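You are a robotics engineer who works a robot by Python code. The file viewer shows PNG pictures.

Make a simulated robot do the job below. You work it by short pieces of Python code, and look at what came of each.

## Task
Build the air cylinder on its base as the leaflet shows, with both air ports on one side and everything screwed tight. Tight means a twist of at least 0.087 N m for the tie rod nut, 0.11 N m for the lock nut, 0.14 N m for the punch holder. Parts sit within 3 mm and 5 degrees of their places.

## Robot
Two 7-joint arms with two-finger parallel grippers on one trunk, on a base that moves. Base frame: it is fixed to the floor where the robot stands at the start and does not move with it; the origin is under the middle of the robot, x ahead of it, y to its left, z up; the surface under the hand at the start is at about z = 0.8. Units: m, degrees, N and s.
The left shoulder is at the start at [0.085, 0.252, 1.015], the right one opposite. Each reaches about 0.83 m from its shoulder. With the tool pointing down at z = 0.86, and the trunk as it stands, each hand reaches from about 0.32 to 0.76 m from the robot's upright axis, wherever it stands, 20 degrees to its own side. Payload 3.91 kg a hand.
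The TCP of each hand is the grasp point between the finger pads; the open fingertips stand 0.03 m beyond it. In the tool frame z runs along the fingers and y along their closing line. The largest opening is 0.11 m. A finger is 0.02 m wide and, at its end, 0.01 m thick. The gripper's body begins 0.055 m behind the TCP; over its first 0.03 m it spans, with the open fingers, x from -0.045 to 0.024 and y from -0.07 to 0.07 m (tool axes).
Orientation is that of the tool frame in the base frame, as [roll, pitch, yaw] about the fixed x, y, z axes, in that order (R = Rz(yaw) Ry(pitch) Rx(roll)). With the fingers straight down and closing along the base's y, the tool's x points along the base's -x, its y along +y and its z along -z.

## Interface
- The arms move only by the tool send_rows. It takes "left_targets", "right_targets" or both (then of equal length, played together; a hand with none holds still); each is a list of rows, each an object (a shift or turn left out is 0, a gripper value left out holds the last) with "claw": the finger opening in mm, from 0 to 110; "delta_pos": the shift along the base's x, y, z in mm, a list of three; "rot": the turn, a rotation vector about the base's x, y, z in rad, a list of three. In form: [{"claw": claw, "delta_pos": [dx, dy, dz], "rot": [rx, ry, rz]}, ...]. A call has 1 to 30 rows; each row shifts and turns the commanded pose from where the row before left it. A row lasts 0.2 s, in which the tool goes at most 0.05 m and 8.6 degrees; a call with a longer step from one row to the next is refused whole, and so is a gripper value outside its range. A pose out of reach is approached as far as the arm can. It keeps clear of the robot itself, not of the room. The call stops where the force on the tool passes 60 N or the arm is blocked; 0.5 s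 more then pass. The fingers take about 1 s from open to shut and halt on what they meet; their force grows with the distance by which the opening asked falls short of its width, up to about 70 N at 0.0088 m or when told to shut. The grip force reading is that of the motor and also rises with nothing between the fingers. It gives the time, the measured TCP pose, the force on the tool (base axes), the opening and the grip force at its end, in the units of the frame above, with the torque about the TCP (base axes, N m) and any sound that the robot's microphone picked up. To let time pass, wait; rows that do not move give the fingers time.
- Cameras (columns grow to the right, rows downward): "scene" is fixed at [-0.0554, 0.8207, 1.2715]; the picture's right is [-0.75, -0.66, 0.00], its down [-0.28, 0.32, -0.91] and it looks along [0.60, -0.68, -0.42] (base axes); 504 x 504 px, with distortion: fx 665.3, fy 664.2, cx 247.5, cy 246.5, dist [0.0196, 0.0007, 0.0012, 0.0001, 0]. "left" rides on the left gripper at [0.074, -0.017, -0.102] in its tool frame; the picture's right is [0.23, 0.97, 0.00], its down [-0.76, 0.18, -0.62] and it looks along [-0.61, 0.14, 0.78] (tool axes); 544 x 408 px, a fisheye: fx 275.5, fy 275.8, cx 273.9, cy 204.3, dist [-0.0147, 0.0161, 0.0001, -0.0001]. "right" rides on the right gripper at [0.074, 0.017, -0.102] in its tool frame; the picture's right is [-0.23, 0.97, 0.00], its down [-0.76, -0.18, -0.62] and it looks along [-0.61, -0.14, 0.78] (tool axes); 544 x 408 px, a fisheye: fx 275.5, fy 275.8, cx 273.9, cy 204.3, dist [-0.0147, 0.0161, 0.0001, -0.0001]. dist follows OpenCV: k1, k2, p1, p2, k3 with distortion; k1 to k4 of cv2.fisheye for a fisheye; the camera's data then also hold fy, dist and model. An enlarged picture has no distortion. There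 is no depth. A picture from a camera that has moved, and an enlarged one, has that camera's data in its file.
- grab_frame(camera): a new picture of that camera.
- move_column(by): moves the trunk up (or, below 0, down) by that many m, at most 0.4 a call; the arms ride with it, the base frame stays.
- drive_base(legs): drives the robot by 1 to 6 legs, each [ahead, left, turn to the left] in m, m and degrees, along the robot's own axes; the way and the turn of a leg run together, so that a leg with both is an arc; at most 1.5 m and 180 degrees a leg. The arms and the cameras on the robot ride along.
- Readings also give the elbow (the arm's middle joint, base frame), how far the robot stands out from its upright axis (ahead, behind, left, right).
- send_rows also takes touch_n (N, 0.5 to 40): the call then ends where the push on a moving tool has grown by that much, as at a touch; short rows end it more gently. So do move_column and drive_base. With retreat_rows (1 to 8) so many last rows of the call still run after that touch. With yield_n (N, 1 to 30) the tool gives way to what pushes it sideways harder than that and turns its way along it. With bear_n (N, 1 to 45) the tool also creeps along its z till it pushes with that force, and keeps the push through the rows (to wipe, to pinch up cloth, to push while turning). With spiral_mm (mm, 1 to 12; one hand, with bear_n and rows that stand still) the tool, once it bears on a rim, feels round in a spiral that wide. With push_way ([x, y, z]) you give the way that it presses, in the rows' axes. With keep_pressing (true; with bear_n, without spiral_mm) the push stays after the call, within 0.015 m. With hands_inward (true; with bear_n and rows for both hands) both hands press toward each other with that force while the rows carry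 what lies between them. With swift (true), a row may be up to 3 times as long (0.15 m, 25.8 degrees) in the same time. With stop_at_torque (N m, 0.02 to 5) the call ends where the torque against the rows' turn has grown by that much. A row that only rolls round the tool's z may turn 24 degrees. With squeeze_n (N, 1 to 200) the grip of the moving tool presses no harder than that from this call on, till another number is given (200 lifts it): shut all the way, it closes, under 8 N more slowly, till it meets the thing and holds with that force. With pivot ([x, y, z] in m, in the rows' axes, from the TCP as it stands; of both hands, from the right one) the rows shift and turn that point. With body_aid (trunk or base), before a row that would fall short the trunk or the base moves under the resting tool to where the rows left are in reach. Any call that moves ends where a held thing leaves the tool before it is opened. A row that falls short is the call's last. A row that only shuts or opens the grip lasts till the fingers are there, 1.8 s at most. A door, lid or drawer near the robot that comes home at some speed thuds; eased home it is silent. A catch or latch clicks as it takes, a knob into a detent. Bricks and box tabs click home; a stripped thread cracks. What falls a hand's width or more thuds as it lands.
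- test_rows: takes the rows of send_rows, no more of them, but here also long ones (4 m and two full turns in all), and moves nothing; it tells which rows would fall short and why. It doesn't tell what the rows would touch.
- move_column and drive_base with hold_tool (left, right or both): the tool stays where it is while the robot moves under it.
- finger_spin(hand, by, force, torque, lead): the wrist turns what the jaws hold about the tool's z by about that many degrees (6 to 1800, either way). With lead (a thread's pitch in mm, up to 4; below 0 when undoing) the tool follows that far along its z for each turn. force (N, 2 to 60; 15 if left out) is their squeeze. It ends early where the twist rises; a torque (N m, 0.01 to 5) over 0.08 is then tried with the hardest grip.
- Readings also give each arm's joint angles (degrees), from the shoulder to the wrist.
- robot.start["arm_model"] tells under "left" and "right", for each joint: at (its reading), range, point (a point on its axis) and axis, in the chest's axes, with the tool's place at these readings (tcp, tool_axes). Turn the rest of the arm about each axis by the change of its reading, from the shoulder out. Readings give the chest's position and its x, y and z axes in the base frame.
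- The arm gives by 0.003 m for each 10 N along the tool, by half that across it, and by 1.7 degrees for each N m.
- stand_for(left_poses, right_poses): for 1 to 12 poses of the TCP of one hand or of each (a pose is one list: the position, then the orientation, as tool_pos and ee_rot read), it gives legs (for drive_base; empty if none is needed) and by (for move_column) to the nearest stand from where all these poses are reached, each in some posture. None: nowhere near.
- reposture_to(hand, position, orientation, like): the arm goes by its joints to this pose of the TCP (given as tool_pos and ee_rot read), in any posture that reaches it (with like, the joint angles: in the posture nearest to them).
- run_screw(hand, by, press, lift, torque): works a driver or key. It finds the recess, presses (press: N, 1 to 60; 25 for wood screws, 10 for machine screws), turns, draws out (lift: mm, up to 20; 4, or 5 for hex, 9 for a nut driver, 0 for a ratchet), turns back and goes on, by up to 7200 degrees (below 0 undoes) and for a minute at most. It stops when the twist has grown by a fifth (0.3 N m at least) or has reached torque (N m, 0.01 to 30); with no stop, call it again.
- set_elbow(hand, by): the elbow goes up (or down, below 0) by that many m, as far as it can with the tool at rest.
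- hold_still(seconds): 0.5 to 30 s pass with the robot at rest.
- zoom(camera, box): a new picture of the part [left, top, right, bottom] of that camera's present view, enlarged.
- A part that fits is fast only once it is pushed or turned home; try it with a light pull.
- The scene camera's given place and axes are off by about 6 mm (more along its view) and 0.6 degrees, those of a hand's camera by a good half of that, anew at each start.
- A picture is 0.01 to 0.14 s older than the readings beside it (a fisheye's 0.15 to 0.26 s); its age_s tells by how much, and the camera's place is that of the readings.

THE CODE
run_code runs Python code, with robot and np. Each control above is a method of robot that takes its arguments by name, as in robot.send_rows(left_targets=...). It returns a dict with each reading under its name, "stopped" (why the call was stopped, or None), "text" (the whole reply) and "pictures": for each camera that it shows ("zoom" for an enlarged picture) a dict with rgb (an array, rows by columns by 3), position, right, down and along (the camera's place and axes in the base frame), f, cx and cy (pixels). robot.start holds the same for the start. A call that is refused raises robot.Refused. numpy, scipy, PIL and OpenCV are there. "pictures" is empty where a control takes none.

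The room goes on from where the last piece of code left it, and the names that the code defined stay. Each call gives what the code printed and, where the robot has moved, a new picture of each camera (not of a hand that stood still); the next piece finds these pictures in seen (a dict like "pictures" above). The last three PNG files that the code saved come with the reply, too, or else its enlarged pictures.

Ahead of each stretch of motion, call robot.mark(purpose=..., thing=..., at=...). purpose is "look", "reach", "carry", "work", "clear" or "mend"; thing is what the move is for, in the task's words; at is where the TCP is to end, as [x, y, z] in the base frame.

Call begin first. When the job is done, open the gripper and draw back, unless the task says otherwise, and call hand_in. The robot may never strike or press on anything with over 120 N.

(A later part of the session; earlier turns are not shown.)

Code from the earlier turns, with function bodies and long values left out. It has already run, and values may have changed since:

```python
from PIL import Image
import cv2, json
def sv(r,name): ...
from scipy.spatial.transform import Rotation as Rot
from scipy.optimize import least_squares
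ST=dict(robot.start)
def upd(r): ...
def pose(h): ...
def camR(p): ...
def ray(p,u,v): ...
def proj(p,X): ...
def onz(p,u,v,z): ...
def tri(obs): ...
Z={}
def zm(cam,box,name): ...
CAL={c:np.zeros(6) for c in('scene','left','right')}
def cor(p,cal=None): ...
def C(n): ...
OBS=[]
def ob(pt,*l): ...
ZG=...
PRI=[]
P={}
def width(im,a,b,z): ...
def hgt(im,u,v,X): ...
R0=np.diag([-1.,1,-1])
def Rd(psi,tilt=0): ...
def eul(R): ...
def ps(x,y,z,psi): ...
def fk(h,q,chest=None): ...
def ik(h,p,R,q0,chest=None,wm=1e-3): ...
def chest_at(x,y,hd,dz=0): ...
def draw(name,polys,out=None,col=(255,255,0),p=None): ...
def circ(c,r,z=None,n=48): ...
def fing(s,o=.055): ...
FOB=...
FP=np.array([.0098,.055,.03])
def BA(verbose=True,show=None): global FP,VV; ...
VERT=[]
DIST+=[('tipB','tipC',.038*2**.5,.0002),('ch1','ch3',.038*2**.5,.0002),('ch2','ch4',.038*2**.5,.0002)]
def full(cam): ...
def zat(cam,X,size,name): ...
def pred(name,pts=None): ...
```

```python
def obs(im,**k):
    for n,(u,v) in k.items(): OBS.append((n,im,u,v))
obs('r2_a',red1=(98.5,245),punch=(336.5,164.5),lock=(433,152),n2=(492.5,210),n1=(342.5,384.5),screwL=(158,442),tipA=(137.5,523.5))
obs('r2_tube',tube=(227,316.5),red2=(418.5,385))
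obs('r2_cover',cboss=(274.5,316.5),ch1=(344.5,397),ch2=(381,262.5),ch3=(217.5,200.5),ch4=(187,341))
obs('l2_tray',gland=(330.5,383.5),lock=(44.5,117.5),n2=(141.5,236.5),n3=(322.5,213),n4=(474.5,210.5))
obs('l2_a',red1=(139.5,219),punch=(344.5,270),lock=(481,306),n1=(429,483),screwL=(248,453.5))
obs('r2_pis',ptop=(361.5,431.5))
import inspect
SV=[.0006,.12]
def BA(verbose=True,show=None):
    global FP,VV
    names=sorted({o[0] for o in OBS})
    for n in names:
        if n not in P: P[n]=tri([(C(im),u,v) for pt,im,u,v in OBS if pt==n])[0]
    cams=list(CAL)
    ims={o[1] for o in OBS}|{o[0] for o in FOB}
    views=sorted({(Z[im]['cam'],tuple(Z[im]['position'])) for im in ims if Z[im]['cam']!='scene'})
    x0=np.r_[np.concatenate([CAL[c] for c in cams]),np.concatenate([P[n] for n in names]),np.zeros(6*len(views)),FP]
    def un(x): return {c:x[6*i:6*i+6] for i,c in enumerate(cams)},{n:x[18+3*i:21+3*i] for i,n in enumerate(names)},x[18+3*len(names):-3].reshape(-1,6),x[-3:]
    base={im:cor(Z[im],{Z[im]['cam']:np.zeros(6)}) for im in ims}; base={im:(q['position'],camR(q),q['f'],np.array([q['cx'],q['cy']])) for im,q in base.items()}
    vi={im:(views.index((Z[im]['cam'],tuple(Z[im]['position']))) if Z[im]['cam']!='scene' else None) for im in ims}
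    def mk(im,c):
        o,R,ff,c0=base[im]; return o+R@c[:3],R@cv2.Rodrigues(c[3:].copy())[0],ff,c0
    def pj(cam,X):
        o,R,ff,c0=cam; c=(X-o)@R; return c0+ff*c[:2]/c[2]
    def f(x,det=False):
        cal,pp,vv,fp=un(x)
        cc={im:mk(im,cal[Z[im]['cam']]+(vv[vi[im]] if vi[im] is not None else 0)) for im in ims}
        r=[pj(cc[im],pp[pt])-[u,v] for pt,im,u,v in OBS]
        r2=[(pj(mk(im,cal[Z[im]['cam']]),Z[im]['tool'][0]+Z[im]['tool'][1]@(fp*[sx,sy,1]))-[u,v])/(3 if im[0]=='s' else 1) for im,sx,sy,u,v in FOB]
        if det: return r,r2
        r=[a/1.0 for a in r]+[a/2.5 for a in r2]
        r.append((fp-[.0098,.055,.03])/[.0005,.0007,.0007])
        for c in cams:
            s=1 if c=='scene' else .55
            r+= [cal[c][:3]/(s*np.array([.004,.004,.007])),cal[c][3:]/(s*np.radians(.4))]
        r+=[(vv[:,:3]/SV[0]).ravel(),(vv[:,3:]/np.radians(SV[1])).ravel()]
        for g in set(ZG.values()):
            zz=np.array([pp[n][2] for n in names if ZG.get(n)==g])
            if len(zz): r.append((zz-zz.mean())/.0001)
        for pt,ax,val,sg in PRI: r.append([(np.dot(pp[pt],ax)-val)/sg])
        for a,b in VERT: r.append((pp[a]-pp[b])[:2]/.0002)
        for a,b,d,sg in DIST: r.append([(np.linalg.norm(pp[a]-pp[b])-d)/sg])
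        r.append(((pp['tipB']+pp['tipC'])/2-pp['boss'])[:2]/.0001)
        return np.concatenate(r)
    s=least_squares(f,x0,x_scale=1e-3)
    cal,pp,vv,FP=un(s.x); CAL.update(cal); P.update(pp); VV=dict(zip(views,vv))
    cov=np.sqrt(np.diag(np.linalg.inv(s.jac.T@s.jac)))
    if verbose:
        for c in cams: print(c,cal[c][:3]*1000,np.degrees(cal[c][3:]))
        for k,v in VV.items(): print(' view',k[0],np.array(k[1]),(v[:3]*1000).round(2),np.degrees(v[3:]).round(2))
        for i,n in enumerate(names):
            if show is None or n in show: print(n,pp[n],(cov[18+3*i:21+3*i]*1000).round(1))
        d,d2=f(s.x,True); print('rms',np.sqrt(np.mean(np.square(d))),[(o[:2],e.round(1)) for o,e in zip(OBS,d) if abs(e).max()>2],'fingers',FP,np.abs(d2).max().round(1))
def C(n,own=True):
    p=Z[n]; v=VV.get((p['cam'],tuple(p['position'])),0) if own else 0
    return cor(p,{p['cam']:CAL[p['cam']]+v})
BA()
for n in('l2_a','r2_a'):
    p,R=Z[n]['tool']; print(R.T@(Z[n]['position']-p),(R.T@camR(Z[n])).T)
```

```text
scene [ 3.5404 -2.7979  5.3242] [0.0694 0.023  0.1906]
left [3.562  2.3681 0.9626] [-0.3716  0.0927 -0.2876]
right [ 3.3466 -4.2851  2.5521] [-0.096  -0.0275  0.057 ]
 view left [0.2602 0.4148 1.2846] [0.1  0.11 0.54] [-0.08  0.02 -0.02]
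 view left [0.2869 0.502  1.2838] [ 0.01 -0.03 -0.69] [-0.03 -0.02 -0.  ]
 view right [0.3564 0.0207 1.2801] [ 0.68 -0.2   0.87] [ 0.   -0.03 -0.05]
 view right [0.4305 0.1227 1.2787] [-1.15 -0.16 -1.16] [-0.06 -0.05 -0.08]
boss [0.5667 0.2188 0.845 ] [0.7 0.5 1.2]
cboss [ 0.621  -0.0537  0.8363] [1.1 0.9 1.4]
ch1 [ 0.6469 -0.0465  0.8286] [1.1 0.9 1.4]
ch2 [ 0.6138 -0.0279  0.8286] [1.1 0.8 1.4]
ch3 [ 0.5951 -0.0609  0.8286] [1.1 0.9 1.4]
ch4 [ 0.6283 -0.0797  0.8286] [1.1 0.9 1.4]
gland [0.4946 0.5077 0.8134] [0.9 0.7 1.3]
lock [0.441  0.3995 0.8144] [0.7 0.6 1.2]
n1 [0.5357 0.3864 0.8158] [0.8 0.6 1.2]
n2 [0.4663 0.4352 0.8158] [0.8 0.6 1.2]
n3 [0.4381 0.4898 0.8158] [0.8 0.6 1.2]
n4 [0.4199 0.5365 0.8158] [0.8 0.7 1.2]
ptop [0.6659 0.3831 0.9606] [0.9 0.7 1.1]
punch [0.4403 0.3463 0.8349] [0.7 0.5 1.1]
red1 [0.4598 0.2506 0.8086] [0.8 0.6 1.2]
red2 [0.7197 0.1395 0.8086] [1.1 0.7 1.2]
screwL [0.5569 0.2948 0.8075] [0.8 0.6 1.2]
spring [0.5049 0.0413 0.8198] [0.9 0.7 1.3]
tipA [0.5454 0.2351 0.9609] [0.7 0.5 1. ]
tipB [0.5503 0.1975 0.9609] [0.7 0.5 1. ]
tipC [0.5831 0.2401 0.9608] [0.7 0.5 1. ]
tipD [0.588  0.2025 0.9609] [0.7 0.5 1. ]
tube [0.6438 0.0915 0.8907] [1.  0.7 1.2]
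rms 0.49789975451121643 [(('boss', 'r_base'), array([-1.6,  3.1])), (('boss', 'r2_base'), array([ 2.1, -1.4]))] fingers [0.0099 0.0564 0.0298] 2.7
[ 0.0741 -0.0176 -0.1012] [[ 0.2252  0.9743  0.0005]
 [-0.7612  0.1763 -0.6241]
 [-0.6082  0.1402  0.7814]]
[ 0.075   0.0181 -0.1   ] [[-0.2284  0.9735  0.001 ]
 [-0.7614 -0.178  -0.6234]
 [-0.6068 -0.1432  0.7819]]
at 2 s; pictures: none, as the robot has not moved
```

```python
def chest_of(s):
    R=np.array(s['chest axes']).T;U,_,Vt=np.linalg.svd(R); return np.array(s['chest position']),U@Vt
for s,ims in((robot.start,('l_a','r_a')),(ST,('l2_a','r2_a'))):
    for h,im in zip(('left','right'),ims):
        a,R,_=fk(h,s[h+'_joint angles'],chest_of(s)); Rr=Rot.from_euler('xyz',s[h+'_ee_rot'],degrees=True).as_matrix()
        print(h,s[h+'_joint angles'],'read-fk',1000*(s[h+'_tool_pos']-a),'cam in fk',1000*R.T@(Z[im]['position']-a),'BAcam in fk',1000*R.T@(C(im)['position']-a),'BAcam in read',1000*Rr.T@(C(im)['position']-s[h+'_tool_pos']))
        print('   ',(R.T@camR(Z[im])).T.ravel())
print(seen['right']['position'],Z['r2_a']['position'],robot.start['pictures']['right']['position'])
r=robot.grab_frame(camera='right');print(r.keys(),r['text'])
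```

```text
left [45.8, 127.7, 22.6, 96.2, 135.2, -113.9, 20.5] read-fk [0.6777 0.1717 1.242 ] cam in fk [  74.2593  -18.043  -102.2186] BAcam in fk [  72.2979  -13.8179 -102.5876] BAcam in read [  72.9906  -13.8952 -101.3413]
    [ 0.2287  0.9735 -0.0001 -0.7608  0.1787 -0.624  -0.6075  0.1427  0.7815]
right [162.4, 5.4, -76.9, 70.4, 122.8, -115.2, 77.0] read-fk [1.3906 1.428  1.0999] cam in fk [  75.1726   16.5664 -101.8291] BAcam in fk [ 75.5954  20.7971 -96.3519] BAcam in read [ 77.1111  19.5258 -95.1181]
    [-0.226   0.9741  0.0005 -0.7616 -0.1763 -0.6236 -0.6075 -0.1412  0.7818]
left [45.8, 127.7, 22.6, 96.2, 135.2, -113.9, 20.5] read-fk [-0.3169 -0.3482  0.3801] cam in fk [  74.4914  -17.9182 -101.5044] BAcam in fk [  73.3545  -13.9818 -102.7478] BAcam in read [  72.9305  -13.6449 -102.4142]
    [ 0.2264  0.974   0.0012 -0.7605  0.1776 -0.6246 -0.6086  0.1405  0.781 ]
right [162.4, 5.4, -76.9, 70.4, 122.8, -115.2, 77.0] read-fk [ 0.5115 -0.6373  0.321 ] cam in fk [  74.4884   17.0205 -100.4117] BAcam in fk [ 76.5347  19.7467 -96.5524] BAcam in read [ 76.9915  20.7965 -96.1353]
    [-0.2256  0.9742 -0.0001 -0.7625 -0.1767 -0.6225 -0.6065 -0.1404  0.7826]
[0.4305 0.1227 1.2787] [0.4305 0.1227 1.2787] [0.3564 0.0207 1.2801]
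dict_keys(['stopped', 'text', 'taken', 'pictures']) taken
at 2 s; pictures: none, as the robot has not moved
```

```python
from scipy.interpolate import PchipInterpolator
def orth(R):
    U,_,Vt=np.linalg.svd(R);return U@Vt
MP={'left':np.array([.0744,-.0174,-.1016]),'right':np.array([.0744,.0174,-.1016])}
MR={'left':orth(np.array([[.227,.974,0],[-.761,.1773,-.624],[-.6075,.1415,.7817]]).T),'right':orth(np.array([[-.227,.974,0],[-.761,-.1773,-.624],[-.6075,-.1415,.7817]]).T)}
def fused(h,s=None,pic=None):
    s=s or ST
    a,R,_=fk(h,s[h+'_joint angles'],chest_of(s))
    pp=[a,np.array(s[h+'_tool_pos'])];RR=[orth(R),Rot.from_euler('xyz',s[h+'_ee_rot'],degrees=True).as_matrix()]
    if pic is not None:
        RR.append(orth(camR(pic))@MR[h].T)
    R=orth(sum(RR))
    if pic is not None: pp.append(pic['position']-R@MP[h])
    return np.mean(pp,0),R
def refit(p,s=None):
    h=p['cam']
    if h=='scene': return p
    p['raw']={k:p[k] for k in('position','right','down','along')}; p['st']=dict((k,v) for k,v in (s or ST).items() if k not in('pictures','arm_model'))
    a,R=fused(h,s,p); p['tool']=(a,R); p['position']=a+R@MP[h]; p['right'],p['down'],p['along']=(R@MR[h]).T; return p
for n,p in Z.items(): refit(p, ST if n[1]=='2' else robot.start)
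Z['s_fR']['tool']=Z['s_fL']['tool']=Z['l_a']['tool']
def zm(cam,box,name):
    r=robot.zoom(camera=cam,box=[int(round(b)) for b in box]); p=r['pictures']; p=refit(dict(p[list(p)[0]],cam=cam))
    Z[name]=p; Image.fromarray(p['rgb']).save(name+'.png'); return p
def full(cam): return refit(dict(robot.grab_frame(camera=cam)['pictures'][cam],cam=cam))
SV=[.0004,.07]
BA(show=['boss','red1','tipA','tube'])
def plan(h,wps,claw=None,v=.032,w=7.0,claw_span=(0,1),start=None):
    """wps: list of (pos,R or None). smooth eased path"""
    p0,Rs=start or fused(h); pts=[p0];Rr=[Rs]
    for p,R in wps: pts.append(np.array(p,float));Rr.append(Rr[-1] if R is None else R)
    rv=[Rot.from_matrix(Rr[i+1]@Rr[i].T).as_rotvec() for i in range(len(wps))]
    d=[max(np.linalg.norm(pts[i+1]-pts[i])/v,np.degrees(np.linalg.norm(rv[i]))/w,1e-3) for i in range(len(wps))]
    s=np.r_[0,np.cumsum(d)]; sp=PchipInterpolator(s,np.array(pts))
    def at(x):
        i=min(np.searchsorted(s,x,side='right')-1,len(d)-1); return sp(x),Rot.from_rotvec(rv[i]*(x-s[i])/d[i]).as_matrix()@Rr[i]
    n=max(2,int(np.ceil(s[-1]))+2)
    while True:
        k=np.arange(n)+.5; sh=np.minimum(1,np.minimum(k,n-k)/2.5); xs=np.r_[0,np.cumsum(sh)]/sh.sum()*s[-1]
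        q=[at(x) for x in xs]
        rows=[dict(delta_pos=[float(a) for a in 1000*(q[i+1][0]-q[i][0])],rot=[float(a) for a in Rot.from_matrix(q[i+1][1]@q[i][1].T).as_rotvec()]) for i in range(n)]
        if all(np.linalg.norm(r['delta_pos'])<49 and np.linalg.norm(r['rot'])<.148 for r in rows): break
        n+=1
    if claw is not None:
        c0=ST[h+'_opening']*1000; last=c0
        for i,r in enumerate(rows):
            t=np.clip(((i+1)/n-claw_span[0])/(claw_span[1]-claw_span[0]),0,1); c=c0+(claw-c0)*t
            if t>0 and (t>=1 or (abs(c-last)>=4 and abs(claw-c)>=4)): r['claw']=float(np.clip(c,0,110)); last=c
    return rows
def rep(h,r):
    a,R=fused(h); e=Rot.from_matrix(R@R0.T).as_euler('xyz',degrees=True)
    print(h[0],'t',r.get('time'),'stop',r['stopped'],'p',a,'tilt/psi',e.round(1),'F',r[h+'_contact_force'],'T',r[h+'_ft_torque'],'open',r[h+'_opening'],'grip',r[h+'_grip_force'],'q',r[h+'_joint angles'])
    std=('time','left_','right_','trunk travel','robot x','stands out','chest')
    for l in r['text'].split('\n'):
        if not l.startswith(std) or 'mean' in l: print('   >>',l)
def send(h,rows,quiet=False,**k):
    for i in range(0,len(rows),30):
        r=upd(robot.send_rows(**{h+'_targets':rows[i:i+30]},**k))
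        if r['stopped']: break
    if not quiet: rep(h,r)
    return r
def go(h,wps,claw=None,v=.032,w=7.0,claw_span=(0,1),**k):
    rows=plan(h,wps,claw,v,w,claw_span)
    t=robot.test_rows(**{h+'_targets':rows[:30]})['text']
    if 'every row is in reach' not in t: raise RuntimeError(t)
    return send(h,rows,**k)
PSI=np.degrees(np.arctan2(*(P['tipC']+P['tipD']-P['tipA']-P['tipB'])[1::-1]));print(PSI)
robot.mark(purpose='reach',thing='first red bumper ring',at=[*P['red1'][:2],0.834])
go('right',[([.468,.232,1.03],Rd(PSI)),([*P['red1'][:2],.915],None)],claw=50);
```

```text
scene [ 3.2338 -1.9016  4.3614] [0.085  0.1431 0.1859]
left [3.3338 1.5693 0.6647] [-0.38   -0.0022 -0.2342]
right [ 1.0073 -5.9323  1.9974] [-0.0799 -0.1497  0.0357]
 view left [0.2603 0.4152 1.2846] [0.04 0.04 0.33] [-0.03  0.04 -0.02]
 view left [0.2868 0.5023 1.284 ] [-0.04 -0.   -0.45] [-0.01 -0.05  0.01]
 view right [0.3574 0.0217 1.2803] [ 0.26 -0.04  0.49] [-0.01 -0.01 -0.01]
 view right [0.4308 0.1226 1.2796] [-0.31 -0.06 -0.55] [-0.01 -0.01 -0.01]
boss [0.566  0.2173 0.8439] [0.7 0.4 1.2]
red1 [0.4588 0.2493 0.8075] [0.7 0.5 1.2]
tipA [0.5447 0.2337 0.96  ] [0.6 0.4 1. ]
tube [0.643  0.0896 0.8898] [0.9 0.5 1.2]
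rms 0.4977053846826071 [(('boss', 'r_base'), array([-1.5,  3.2])), (('boss', 'r2_base'), array([ 2.3, -1.3]))] fingers [0.0099 0.0564 0.0297] 2.1
7.438983696066474
Traceback (most recent call last):
  File "code25", line 70, in <module>
    go('right',[([.468,.232,1.03],Rd(PSI)),([*P['red1'][:2],.915],None)],claw=50);
    ~~^^^^^^^^^^^^^^^^^^^^^^^^^^^^^^^^^^^^^^^^^^^^^^^^^^^^^^^^^^^^^^^^^^^^^^^^^^^
  File "code25", line 66, in go
    if 'every row is in reach' not in t: raise RuntimeError(t)
                                         ^^^^^^^^^^^^^^^^^^^^^
RuntimeError: right hand would fall short: row 11 (row 11: the arm would meet the robot's body; short by 0.021 m and 0.0 degrees; another posture of the arm reaches the last pose; with body_aid the robot looks for a place from which the rows are in reach)
at 2 s; pictures: scene
```

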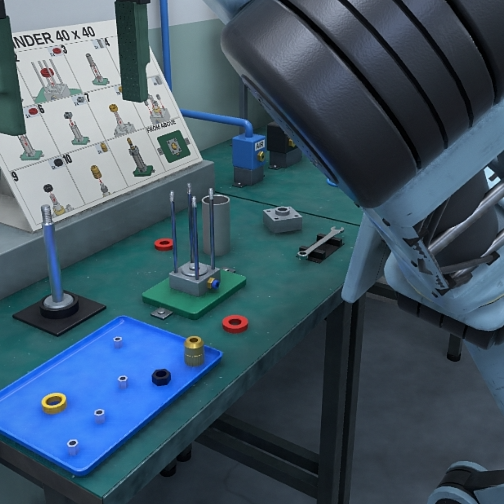

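```python
def tst(h,wps,start=None):
    p0,Rc=start or fused(h); rows=[]
    for p,R in wps:
        R=Rc if R is None else R; p=np.array(p,float)
        rows.append(dict(delta_pos=list((p-p0)*1000),rot=list(Rot.from_matrix(R@Rc.T).as_rotvec())));p0,Rc=p,R
    return robot.test_rows(**{h+'_targets':rows})['text']
AX=P['boss'][:2]
for psi in(7.4,97.4,-82.6):
    print(psi,tst('right',[([.468,.232,1.03],Rd(psi)),([*P['red1'][:2],.915],None),([*P['red1'][:2],.833],None),([*P['red1'][:2],1.0],None),([*AX,1.01],None),([*AX,.906],None)]))
print('far ring',tst('right',[([*P['red2'][:2],1.0],Rd(7.4)),([*P['red2'][:2],.833],None),([*P['red2'][:2],1.0],None),([*AX,1.04],None),([*AX,.906],None)]))
print('tube',tst('right',[([*P['tube'][:2],.9],Rd(7.4)),([*P['tube'][:2],1.07],None),([*AX,1.07],None),([*AX,.93],None)]))
print('cover',tst('right',[([*P['cboss'][:2],1],Rd(80)),([*P['cboss'][:2],.84],Rd(151)),([.6,.1,1.05],Rd(80)),([*AX,1.06],Rd(7.4)),([*AX,.96],None)]))
print('left',tst('left',[([*P['red1'][:2],.95],Rd(7.4)),([*P['red1'][:2],.833],None),([*P['red1'][:2],1.0],None),([*AX,1.01],None),([*AX,.906],None)]))
print(robot.stand_for(left_poses=[ps(*P['red1'][:2],.833,7.4),ps(*AX,.906,7.4),ps(*AX,1.11,7.4),ps(.44,.346,.84,7.4)])['text'])
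```

```text
7.4 right hand would fall short: row 2, 4, 5 (row 2: the arm would meet the robot's body; short by 0.018 m and 0.0 degrees; another posture of the arm reaches the last pose; with body_aid the robot looks for a place from which the rows are in reach)
97.4 right hand would fall short: row 4, 5 (row 4: the arm would meet the robot's body; short by 0.061 m and 0.0 degrees; another posture of the arm reaches the last pose; with body_aid the robot looks for a place from which the rows are in reach)
-82.6 right hand would fall short: row 2, 3, 4 (row 2: the arm would meet the robot's body; short by 0.03 m and 0.0 degrees; another posture of the arm reaches the last pose; with body_aid the robot looks for a place from which the rows are in reach)
far ring right hand would fall short: row 1, 3 (row 1: the arm would meet the robot's body; short by 0.01 m and 0.0 degrees; another posture of the arm reaches the last pose; with body_aid the robot looks for a place from which the rows are in reach)
tube every row is in reach
cover every row is in reach
left left hand would fall short: row 4, 5 (row 4: joint 2 at its end (1 is at the shoulder); short by 0.054 m and 0.0 degrees; another posture of the arm reaches the last pose; with body_aid the robot looks for a place from which the rows are in reach)
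legs: []
by: 0.1
at 2 s; pictures: scene
```

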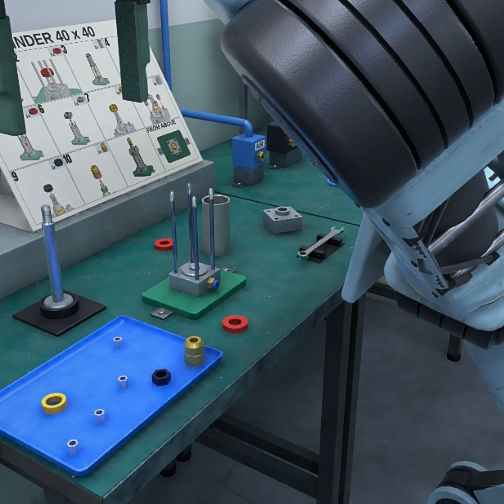

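```python
for x in [(*P['red1'][:2],.833),(*P['red1'][:2],.95),(*AX,.906),(*AX,1.0),(*AX,1.06),(*AX,1.11),(.44,.346,.84),(.441,.4,.835),(.666,.383,.95),(.666,.383,1.05),(.62,.3,1.11)]:
    print(np.round(x,3),robot.stand_for(left_poses=[ps(*x,7.4)])['text'].replace('\n',' '))
for x in [(*P['red1'][:2],.833),(*P['red1'][:2],.9),(*P['red1'][:2],1.0),(*AX,.906),(*AX,1.0),(*AX,1.06),(*P['red2'][:2],.833),(*P['red2'][:2],.92)]:
    print(np.round(x,3),robot.stand_for(right_poses=[ps(*x,7.4)])['text'].replace('\n',' '))
def tplan(h,wps,**k):
    rows=plan(h,wps,**k); return len(rows),robot.test_rows(**{h+'_targets':rows[:30]})['text']
for psi in(7.4,50,97.4):
    print(psi,tplan('right',[([.485,.19,1.03],Rd((7.4+psi)/2)),([.46,.24,.92],Rd(psi)),([*P['red1'][:2],.87],None),([*P['red1'][:2],.833],None),([.475,.24,.92],None),([.51,.225,1.0],None),([*AX,1.005],None)],v=.04))
```

```text
[0.459 0.249 0.833] legs: [] by: 0.0
[0.459 0.249 0.95 ] legs: [] by: 0.0
[0.566 0.217 0.906] legs: [] by: 0.0
[0.566 0.217 1.   ] legs: [] by: 0.0
[0.566 0.217 1.06 ] legs: [] by: 0.0
[0.566 0.217 1.11 ] legs: [] by: 0.1
[0.44  0.346 0.84 ] legs: [] by: 0.0
[0.441 0.4   0.835] legs: [] by: 0.0
[0.666 0.383 0.95 ] legs: [[0.075, 0.0, 0.0]] by: 0.0
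[0.666 0.383 1.05 ] legs: [[0.075, 0.0, 0.0]] by: 0.0
[0.62 0.3  1.11] legs: [[0.075, 0.0, 0.0]] by: 0.0
[0.459 0.249 0.833] legs: [] by: 0.0
[0.459 0.249 0.9  ] legs: [] by: 0.0
[0.459 0.249 1.   ] legs: [[0.075, 0.0, 0.0]] by: 0.0
[0.566 0.217 0.906] legs: [[0.075, 0.0, 0.0]] by: 0.0
[0.566 0.217 1.   ] legs: [[0.0, 0.0, 15.0]] by: 0.0
[0.566 0.217 1.06 ] legs: [[0.075, 0.075, 0.0]] by: 0.0
[0.719 0.138 0.833] legs: [[0.075, 0.075, 0.0]] by: 0.0
[0.719 0.138 0.92 ] legs: [[0.15, 0.0, 0.0]] by: 0.0
7.4 (19, 'every row is in reach')
50 (19, 'every row is in reach')
97.4 (24, 'every row is in reach')
at 2 s; pictures: scene
```

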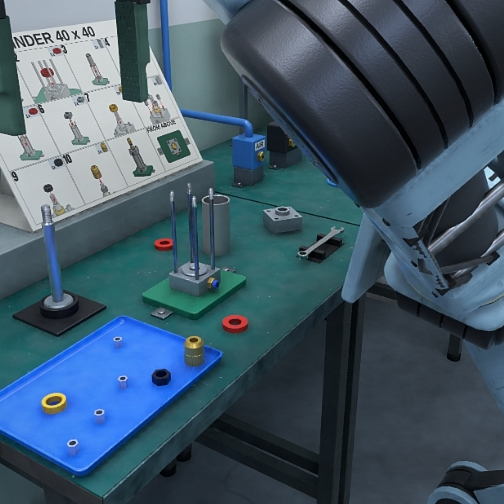

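```python
robot.mark(purpose='reach',thing='first red bumper ring',at=[*P['red1'][:2],0.833])
go('right',[([.485,.19,1.03],Rd(PSI)),([.461,.24,.935],None),([*P['red1'][:2],.885],None)],claw=50);
zat('right',P['red1'],110,'r3_red');pred('r3_red')
zat('right',[*AX,.86],130,'r3_base');pred('r3_base')
```

```text
r t 4.4 stop None p [0.4586 0.2494 0.8847] tilt/psi [-0.1  0.1  7.5] F [-0.1, -0.4, 0.3] T [0.01, -0.01, -0.01] open 0.0502 grip 0.1 q [137.5, -10.0, -91.8, 85.7, 102.8, -87.1, 94.5]
   >> right joints allow a turn about the tool's z of: [20.0, -260.0]
r3_red {'red1': (271.0, 287.6)}
r3_base {'boss': (293.8, 175.5), 'red2': (154.5, 355.0)}
at 4 s; pictures: scene, right, r3_red.png, r3_base.png
```

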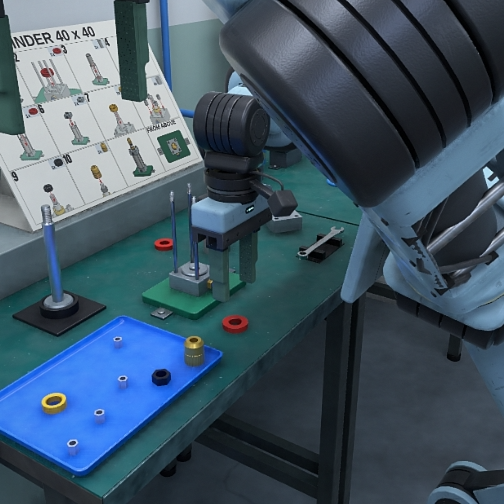

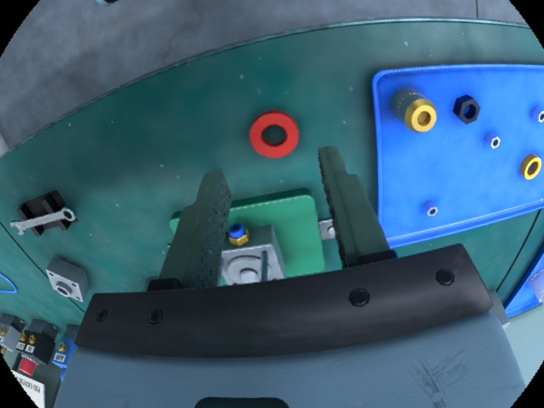

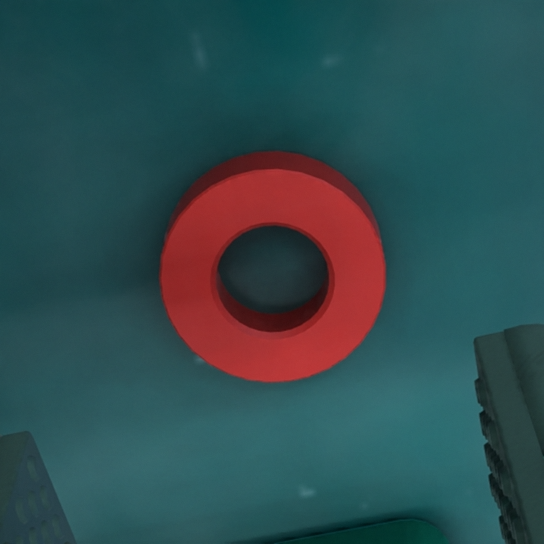

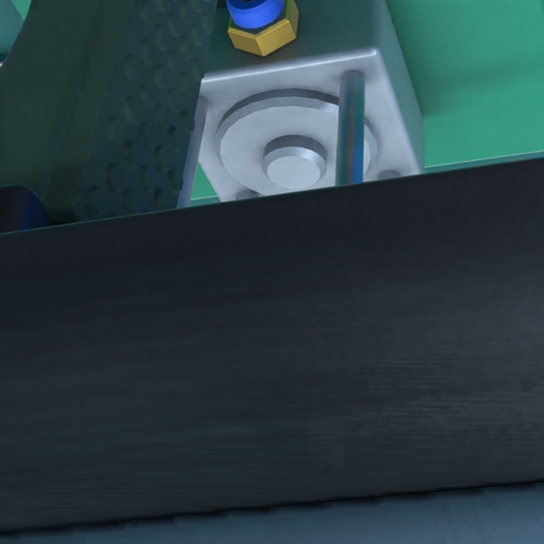

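```python
from scipy.ndimage import map_coordinates,gaussian_filter
def fitc(name,c,r,win=.0015,arc=(0,360),sign=0,ch=None,fixr=False,it=2,cam=None,verbose=True):
    p=cam or C(name); im=gaussian_filter(p['rgb'].astype(float),(1,1,0)); c=np.array(c,float); H,W=im.shape[:2]
    for k in range(it):
        a=np.radians(np.linspace(*arc,120)); t=np.linspace(-win,win,61); pts=[]
        for an in a:
            X=np.c_[c[0]+(r+t)*np.cos(an),c[1]+(r+t)*np.sin(an),np.full(len(t),c[2])]; uv=proj(p,X)
            if uv.min()<1 or uv[:,0].max()>W-2 or uv[:,1].max()>H-2: continue
            pr=np.stack([map_coordinates(im[...,j],[uv[:,1],uv[:,0]],order=1) for j in range(3)],1); g=np.gradient(gaussian_filter(pr,(1,0)),axis=0)
            g=np.linalg.norm(g,axis=1) if sign==0 else sign*g@np.array(ch if ch is not None else [1,1,1.])
            i=g[2:-2].argmax()+2; pts.append(X[i,:2])
        pts=np.array(pts)
        s=least_squares(lambda x:np.linalg.norm(pts-x[:2],axis=1)-(r if fixr else x[2]),np.r_[c[:2],r],loss='cauchy',f_scale=.0001,x_scale=1e-3)
        c[:2]=s.x[:2]; r=r if fixr else s.x[2]; win=max(win/2,.0005)
    if verbose: print(name,'circle',c,'D',round(2000*r,2),'inl',int((abs(s.fun)<.00015).sum()),'/',len(pts),'px',proj(p,c).round(1))
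    return c,r,proj(p,c)
c,r_,uv=fitc('r3_red',onz(C('r3_red'),273,280,P['red1'][2]),.0168)
ob('red1',('r3_red',*uv)); ob('boss',('r3_base',294,172.5))
zm('right',[380,70,510,230],'r3_a');pred('r3_a')
zm('right',[195,135,345,235],'r3_f')
zm('scene',[180,180,300,320],'s3_h')
```

```text
r3_red circle [0.4578 0.2496 0.8075] D 33.58 inl 116 / 120 px [272.3 281.2]
r3_a {'lock': (308.2, 201.5), 'n1': (148.9, 479.5), 'n2': (401.7, 282.6), 'punch': (138.6, 245.1)}
at 4 s; pictures: r3_a.png, r3_f.png, s3_h.png
```

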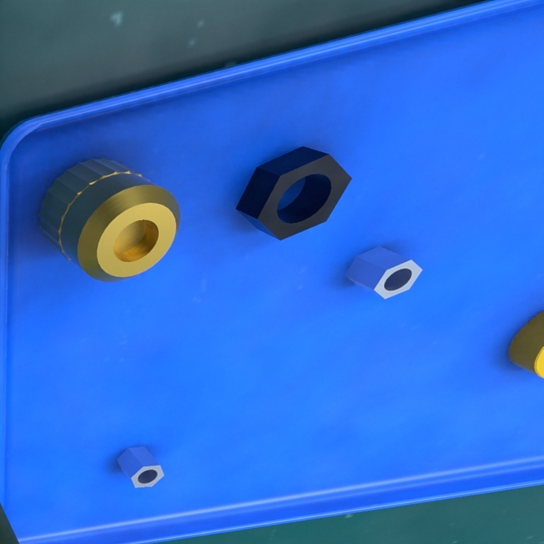

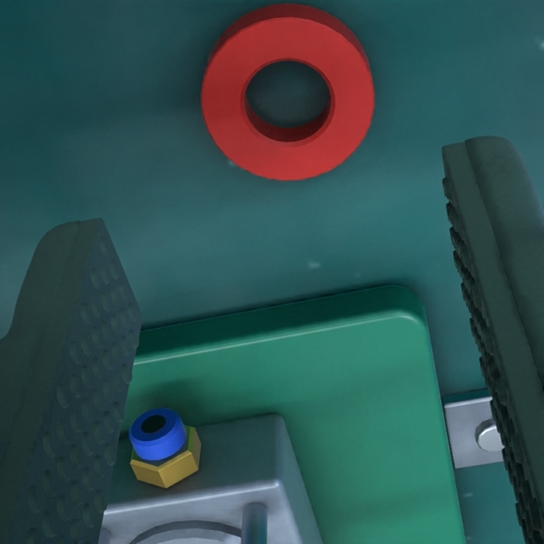

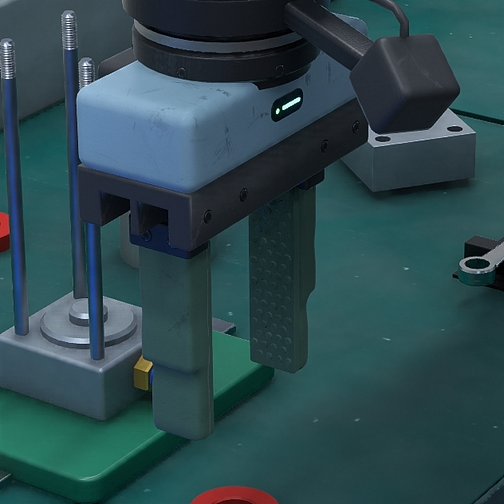

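```python
obs('r3_a',lock=(304.5,198.5),n1=(148,476.5),n2=(398,279.5),punch=(136,240.5))
def fob(im,h,sx,sy,u,v,tool=None):
    n=im+'_%+d'%sy; p=dict(Z[im]); a,R=tool or p['tool']; p['tool']=(a+R[:,1]*sy*(ST[h+'_opening']/2-.055),R); Z[n]=p; FOB.append((n,sx,sy,u,v))
fob('r3_f','right',1,-1,101.5,217);fob('r3_f','right',-1,-1,143.5,316);fob('r3_f','right',1,1,441.5,146)
fob('s3_h','right',1,-1,287,374,Z['r3_f']['tool']);fob('s3_h','right',-1,-1,251,361,Z['r3_f']['tool'])
BA(show=['boss','red1','tipA','tipB','tipC','tipD','tube'])
```

```text
scene [ 3.3854 -1.5236  3.1968] [0.0577 0.1379 0.1594]
left [3.3166 1.6104 1.1067] [-0.3411  0.0034 -0.2246]
right [ 1.0044 -5.833   2.3847] [-0.0379 -0.1609  0.038 ]
 view left [0.2603 0.4152 1.2846] [ 0.11 -0.02  0.29] [-0.02  0.04 -0.02]
 view left [0.2868 0.5023 1.284 ] [ 0.05 -0.02 -0.51] [-0.01 -0.04  0.02]
 view right [0.3574 0.0217 1.2803] [ 0.19 -0.11  0.53] [-0.02 -0.04 -0.03]
 view right [0.3829 0.2567 0.9863] [-0.1   0.42 -0.23] [0.   0.02 0.04]
 view right [0.4308 0.1226 1.2796] [-0.35 -0.15 -0.38] [-0.02 -0.03 -0.02]
boss [0.5662 0.2171 0.8429] [0.5 0.3 1. ]
red1 [0.4588 0.2494 0.8063] [0.5 0.3 1. ]
tipA [0.545  0.2336 0.9591] [0.5 0.3 0.9]
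tipB [0.5499 0.1959 0.9591] [0.5 0.3 0.9]
tipC [0.5827 0.2385 0.9591] [0.5 0.4 0.9]
tipD [0.5877 0.2008 0.9591] [0.6 0.4 0.9]
tube [0.6434 0.0893 0.8887] [0.7 0.4 1. ]
rms 0.5204030822871295 [(('boss', 'r_base'), array([-1.3,  3.4])), (('boss', 'r2_base'), array([ 2.4, -1. ]))] fingers [0.0099 0.0562 0.0297] 3.2
at 4 s; pictures: none, as the robot has not moved
```

```python
go('right',[([*P['red1'][:2],.8315],Rd(PSI))],v=.02,quiet=True)
send('right',[dict(claw=0)],squeeze_n=15)
a,R=fused('right')
zat('right',P['red1'],130,'r4_red');pred('r4_red')
c,r_,uv=fitc('r4_red',P['red1'],.0168)
zm('scene',[195,265,279,349],'s4')
```

```text
r t 7.4 stop None p [0.458  0.2508 0.8316] tilt/psi [ 0.1 -0.1  7.6] F [0.3, 0.0, 0.5] T [-0.03, -0.01, -0.02] open 0.033 grip 19.6 q [132.5, -10.5, -96.0, 86.8, 97.8, -83.0, 95.8]
   >> left_mean force: [-0.1, 0.2, 0.01]
   >> right_mean force: [0.29, 0.05, -0.11]
   >> right joints allow a turn about the tool's z of: [60.0, -260.0]
r4_red {'red1': (272.9, 280.3)}
r4_red circle [0.4592 0.2507 0.8063] D 34.6 inl 101 / 120 px [283.3 282. ]
at 7 s; pictures: scene, right, r4_red.png, s4.png
```

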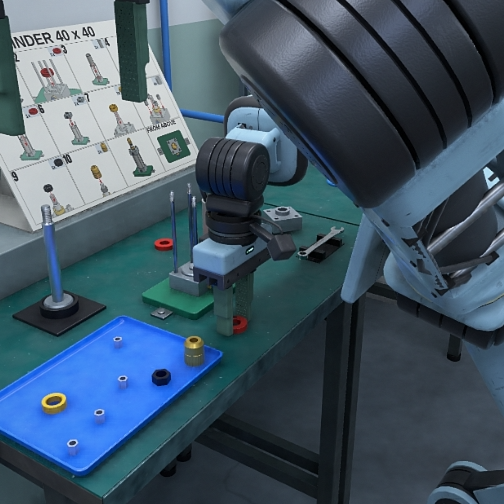

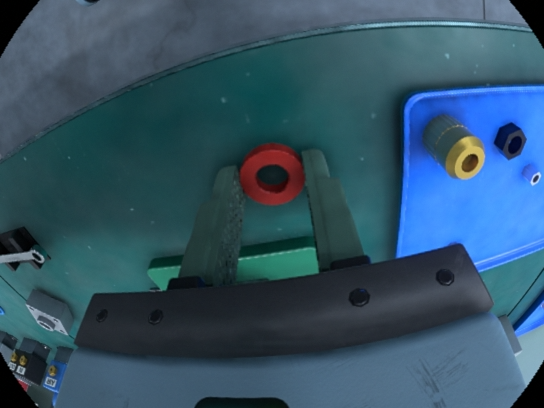

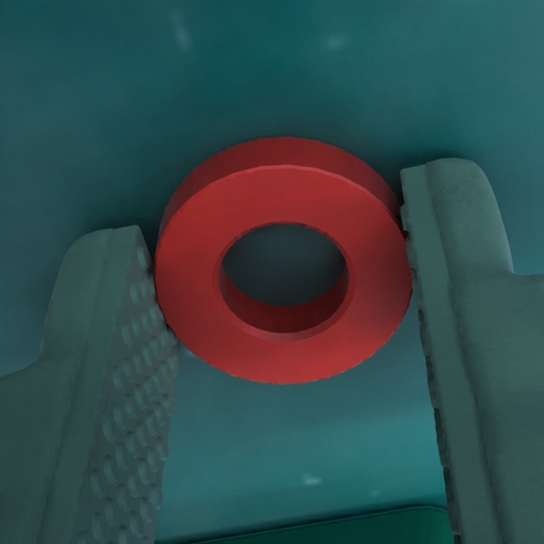

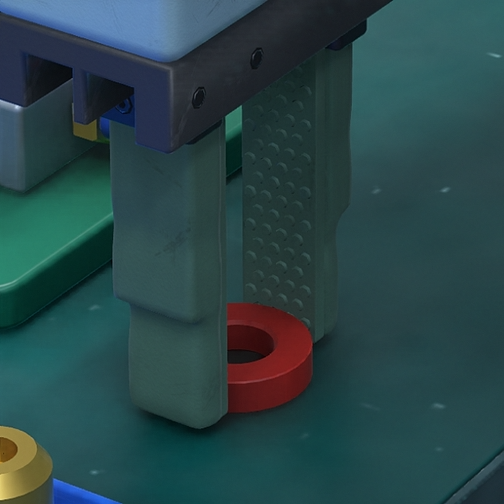

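```python
for n in('r3_red','r4_red'):
    c,r_,uv=fitc(n,P['red1'],.0168,sign=-1,ch=[1,0,0]); draw(n,[circ(c,r_)])
    c2,r2,uv=fitc(n,c,.009,win=.0008)
    print(C(n)['position'],Z[n]['tool'][0],Z[n]['raw']['position'],Z[n]['st']['right_tool_pos'])
a,R=fused('right')
def fingers(h,a=None,R=None):
    if a is None: a,R=fused(h)
    o=ST[h+'_opening']/2+.0012
    return [np.array([[-.01,s*o,0],[-.01,s*o,.0297],[.01,s*o,.0297],[.01,s*o,0]])@R.T+a for s in(1,-1)]
draw('s4',[circ(c,.0168),circ(c,.0168,c[2]-.008)]+fingers('right'))
```

```text
r3_red circle [0.4588 0.2495 0.8063] D 33.81 inl 115 / 120 px [272.3 281.1]
r3_red circle [0.4586 0.2495 0.8063] D 16.93 inl 120 / 120 px [272.1 279.9]
[0.3801 0.2579 0.9812] [0.4587 0.249  0.8845] [0.383  0.2559 0.9859] [0.4581, 0.2498, 0.8851]
r4_red circle [0.4592 0.2507 0.8063] D 34.57 inl 90 / 120 px [283.4 282. ]
r4_red circle [0.4589 0.2507 0.8063] D 17.34 inl 108 / 120 px [283.4 279.7]
[0.3794 0.2593 0.9273] [0.4586 0.2507 0.8313] [0.3837 0.2579 0.9322] [0.4581, 0.251, 0.8322]
at 7 s; pictures: r3_red.png, r4_red.png, s4.png
```

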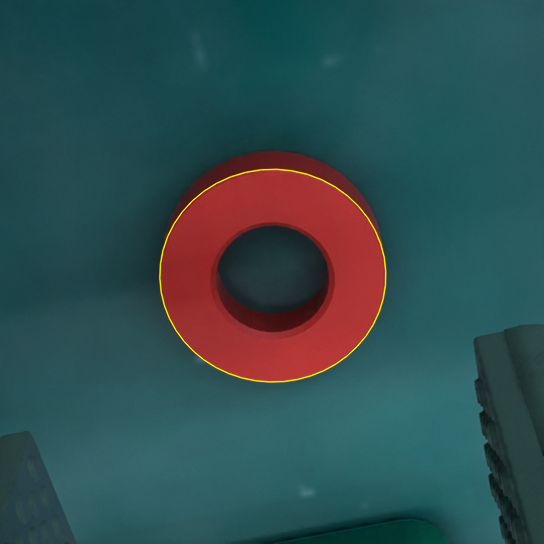

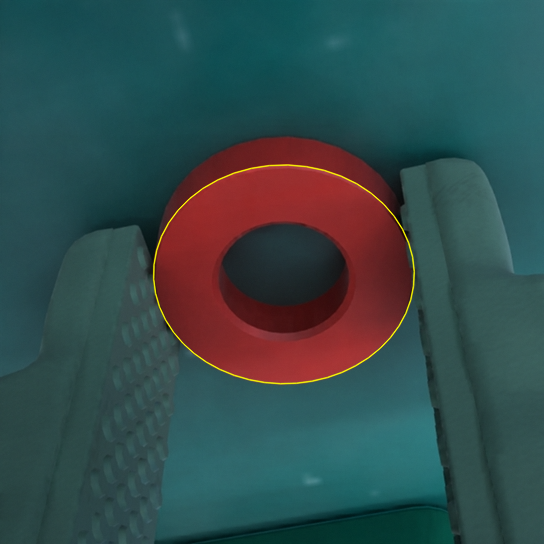

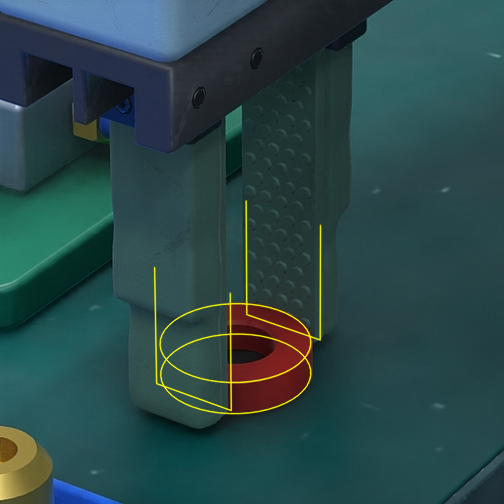

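```python
for sz in(90,180):
    zat('right',P['red1'],sz,'t%d'%sz);fitc('t%d'%sz,c,.017,sign=-1,ch=[1,0,0]);fitc('t%d'%sz,c,.0087,win=.0006)
Z['t0']=full('right');fitc('t0',c,.017,sign=-1,ch=[1,0,0])
zm('right',[410,95,544,229],'r4_a');pred('r4_a')
cc=C('r4_red',False)
for u,v in[(139,224),(400,169)]:
    o,d=ray(cc,u,v);a,R=Z['r4_red']['tool'];o=R.T@(o-a);d=R.T@d;print(o+d*(.0297-o[2])/d[2])
```

```text
t90 circle [0.4592 0.2507 0.8063] D 34.5 inl 93 / 120 px [288.2 279.8]
t90 circle [0.4589 0.2507 0.8063] D 17.3 inl 103 / 120 px [287.9 276.8]
t180 circle [0.4592 0.2507 0.8063] D 34.59 inl 89 / 120 px [280.8 284.7]
t180 circle [0.4588 0.2507 0.8063] D 17.32 inl 103 / 120 px [280.6 283. ]
t0 circle [0.4588 0.2504 0.8063] D 34.45 inl 58 / 120 px [271.8 178.7]
r4_a {'lock': (335.2, 252.6), 'n1': (124.3, 514.2), 'n2': (421.8, 334.2), 'punch': (160.5, 310.9)}
[ 0.0098 -0.0175  0.0297]
[0.0099 0.0177 0.0297]
at 7 s; pictures: t90.png, t180.png, r4_a.png
```

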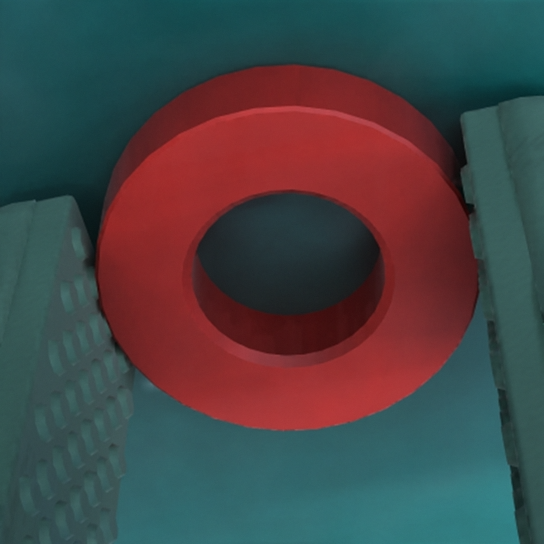

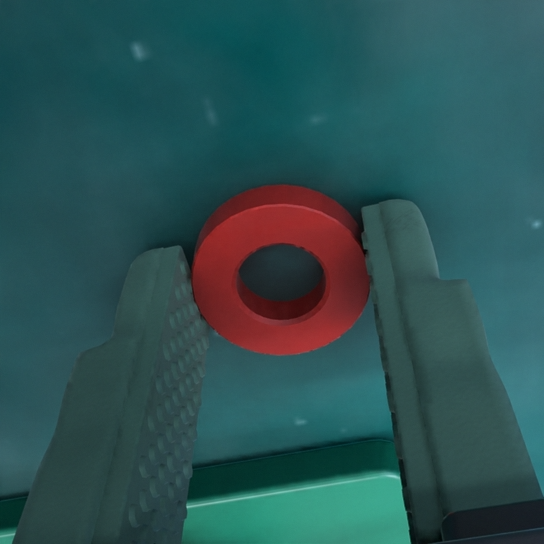

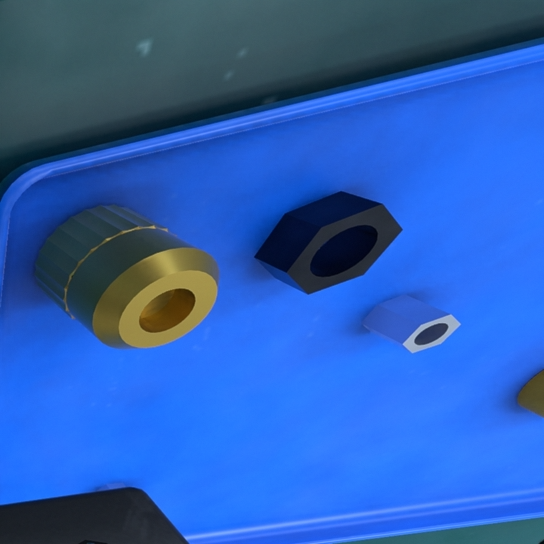

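```python
obs('r4_a',lock=(344,250.5),n2=(431.5,334),punch=(167,310))
fob('r4_red','right',1,-1,139,224);fob('r4_red','right',1,1,400,169)
SV=[.0006,.08]
BA(show=['boss','red1','tipA','tipB','tipC','tipD','tube','lock'])
c,r_,uv=fitc('r4_red',P['red1'],.0168,sign=-1,ch=[1,0,0]);fitc('r3_red',P['red1'],.0168,sign=-1,ch=[1,0,0])
AX=P['boss'][:2]
robot.mark(purpose='carry',thing='first red bumper ring',at=[*AX,0.907])
go('right',[([.462,.248,.87],None),([.48,.235,.93],None),([.515,.22,1.003],None),([.55,.215,1.012],None),([*AX,1.005],Rd(PSI))]);
zat('right',[*AX,.955],160,'r5_tips');pred('r5_tips')
zat('right',[*AX,.843],90,'r5_boss');pred('r5_boss')
zat('scene',[*AX,.97],84,'s5');
```

```text
scene [ 3.5151 -1.7986  4.1022] [0.0506 0.126  0.1715]
left [3.2955 1.5704 1.4628] [-0.3375  0.0066 -0.2286]
right [ 0.857  -5.8057  2.7419] [-0.0149 -0.1138  0.0513]
 view left [0.2603 0.4152 1.2846] [ 0.17 -0.    0.33] [-0.02  0.03 -0.03]
 view left [0.2868 0.5023 1.284 ] [-0.02 -0.07 -0.89] [-0.02 -0.04  0.02]
 view right [0.3574 0.0217 1.2803] [ 0.34 -0.16  0.64] [-0.02 -0.03 -0.04]
 view right [0.3824 0.258  0.9328] [-0.13  0.12  0.58] [-0.01 -0.05  0.  ]
 view right [0.3829 0.2567 0.9863] [-0.09  0.65 -0.77] [0.02 0.04 0.04]
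 view right [0.4308 0.1226 1.2796] [-0.45 -0.3  -0.58] [-0.03 -0.01 -0.01]
boss [0.5661 0.2173 0.8433] [0.5 0.4 1. ]
lock [0.4402 0.3987 0.8125] [0.5 0.4 0.9]
red1 [0.4587 0.2495 0.8068] [0.5 0.4 1. ]
tipA [0.5448 0.2337 0.9593] [0.5 0.4 0.9]
tipB [0.5497 0.196  0.9593] [0.5 0.4 0.9]
tipC [0.5825 0.2386 0.9592] [0.5 0.4 0.9]
tipD [0.5875 0.201  0.9593] [0.6 0.4 0.9]
tube [0.6431 0.0897 0.889 ] [0.7 0.5 1. ]
rms 0.49926709462664476 [(('boss', 'r_base'), array([-1.5,  3.5])), (('boss', 'r2_base'), array([ 2.2, -0.9]))] fingers [0.0098 0.0561 0.0297] 3.2
r4_red circle [0.4591 0.2504 0.8068] D 34.25 inl 87 / 120 px [283.5 282. ]
r3_red circle [0.4587 0.2496 0.8068] D 33.77 inl 115 / 120 px [272.3 281.1]
r t 9.8 stop None p [0.5649 0.2161 1.0052] tilt/psi [0.2 0.2 7.1] F [0.1, 0.6, -0.1] T [0.01, 0.03, -0.02] open 0.033 grip 19.2 q [144.7, -6.8, -84.5, 64.4, 106.9, -100.8, 73.6]
   >> right joints allow a turn about the tool's z of: [100.0, -240.0]
r5_tips {'boss': (267.0, 111.3), 'red2': (127.4, 449.6), 'screwL': (498.8, 16.7), 'tipA': (350.7, 187.2), 'tipB': (143.2, 235.0), 'tipC': (383.3, 364.3), 'tipD': (202.4, 400.9)}
r5_boss {'boss': (270.1, 295.8), 'tipA': (409.4, 422.3), 'tipB': (63.9, 501.8)}
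at 10 s; pictures: scene, right, r5_tips.png, r5_boss.png, s5.png
```

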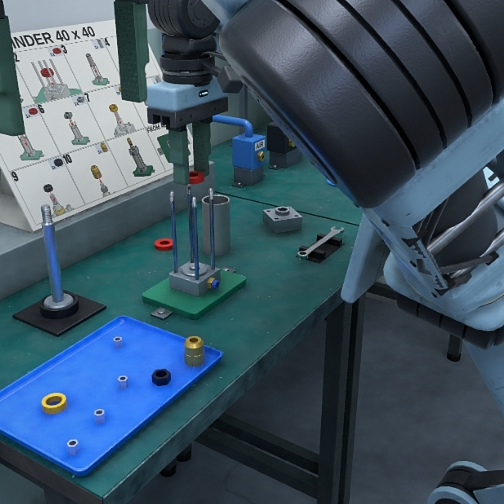

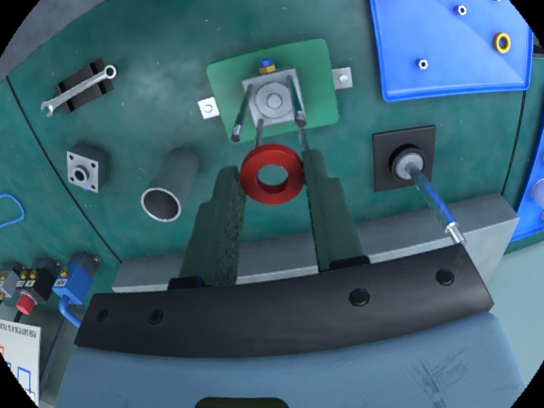

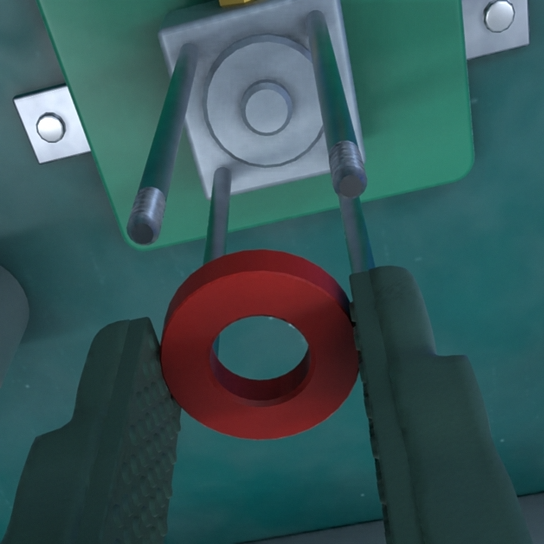

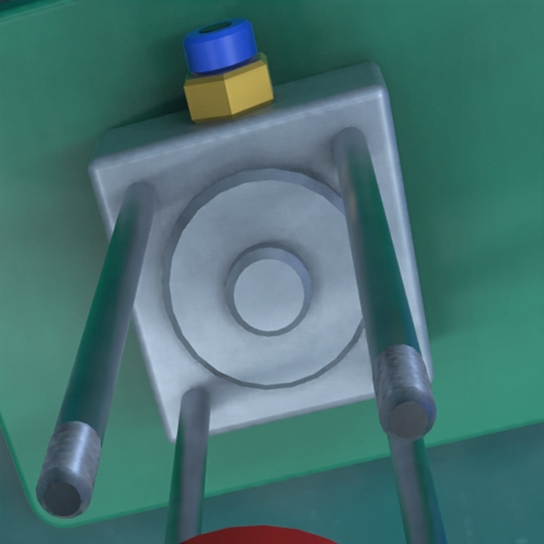

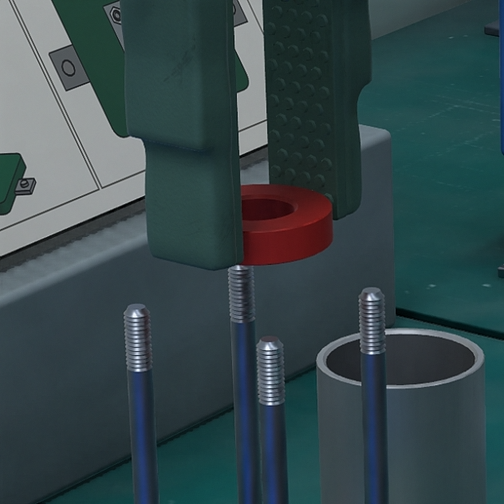

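```python
c,r_,uv=fitc('r5_boss',P['boss'],.0065,win=.0007,sign=-1)
obs('r5_boss',boss=uv,tipA=(409,419.5),tipB=(62,499.5));obs('r5_tips',screwL=(498.5,16.5))
fitc('r5_boss',P['boss']-[0,0,.005],.0188,win=.0008,sign=-1)
zm('right',[125,140,215,230],'r5_tube');c,r_,uv=fitc('r5_tube',P['tube'],.0222,sign=-1);obs('r5_tube',tube=uv);fitc('r5_tube',c,.020,sign=1,win=.001)
zm('right',[370,130,490,250],'r5_pis');pred('r5_pis')
zm('right',[55,135,120,200],'r5_cov');pred('r5_cov')
```

```text
r5_boss circle [0.5659 0.217  0.8433] D 12.62 inl 120 / 120 px [268.5 295.3]
r5_boss circle [0.5659 0.217  0.8383] D 36.16 inl 101 / 120 px [268.3 286.6]
r5_tube circle [0.6426 0.0889 0.889 ] D 45.09 inl 110 / 120 px [243.9 388.8]
r5_tube circle [0.6421 0.0892 0.889 ] D 39.98 inl 109 / 120 px [244.7 387. ]
r5_pis {'ptop': (375.9, 473.6)}
r5_cov {'cboss': (251.7, 340.3), 'ch1': (361.4, 407.5), 'ch2': (354.6, 288.4), 'ch3': (174.8, 231.6), 'ch4': (193.7, 358.4)}
at 10 s; pictures: r5_tube.png, r5_pis.png, r5_cov.png
```

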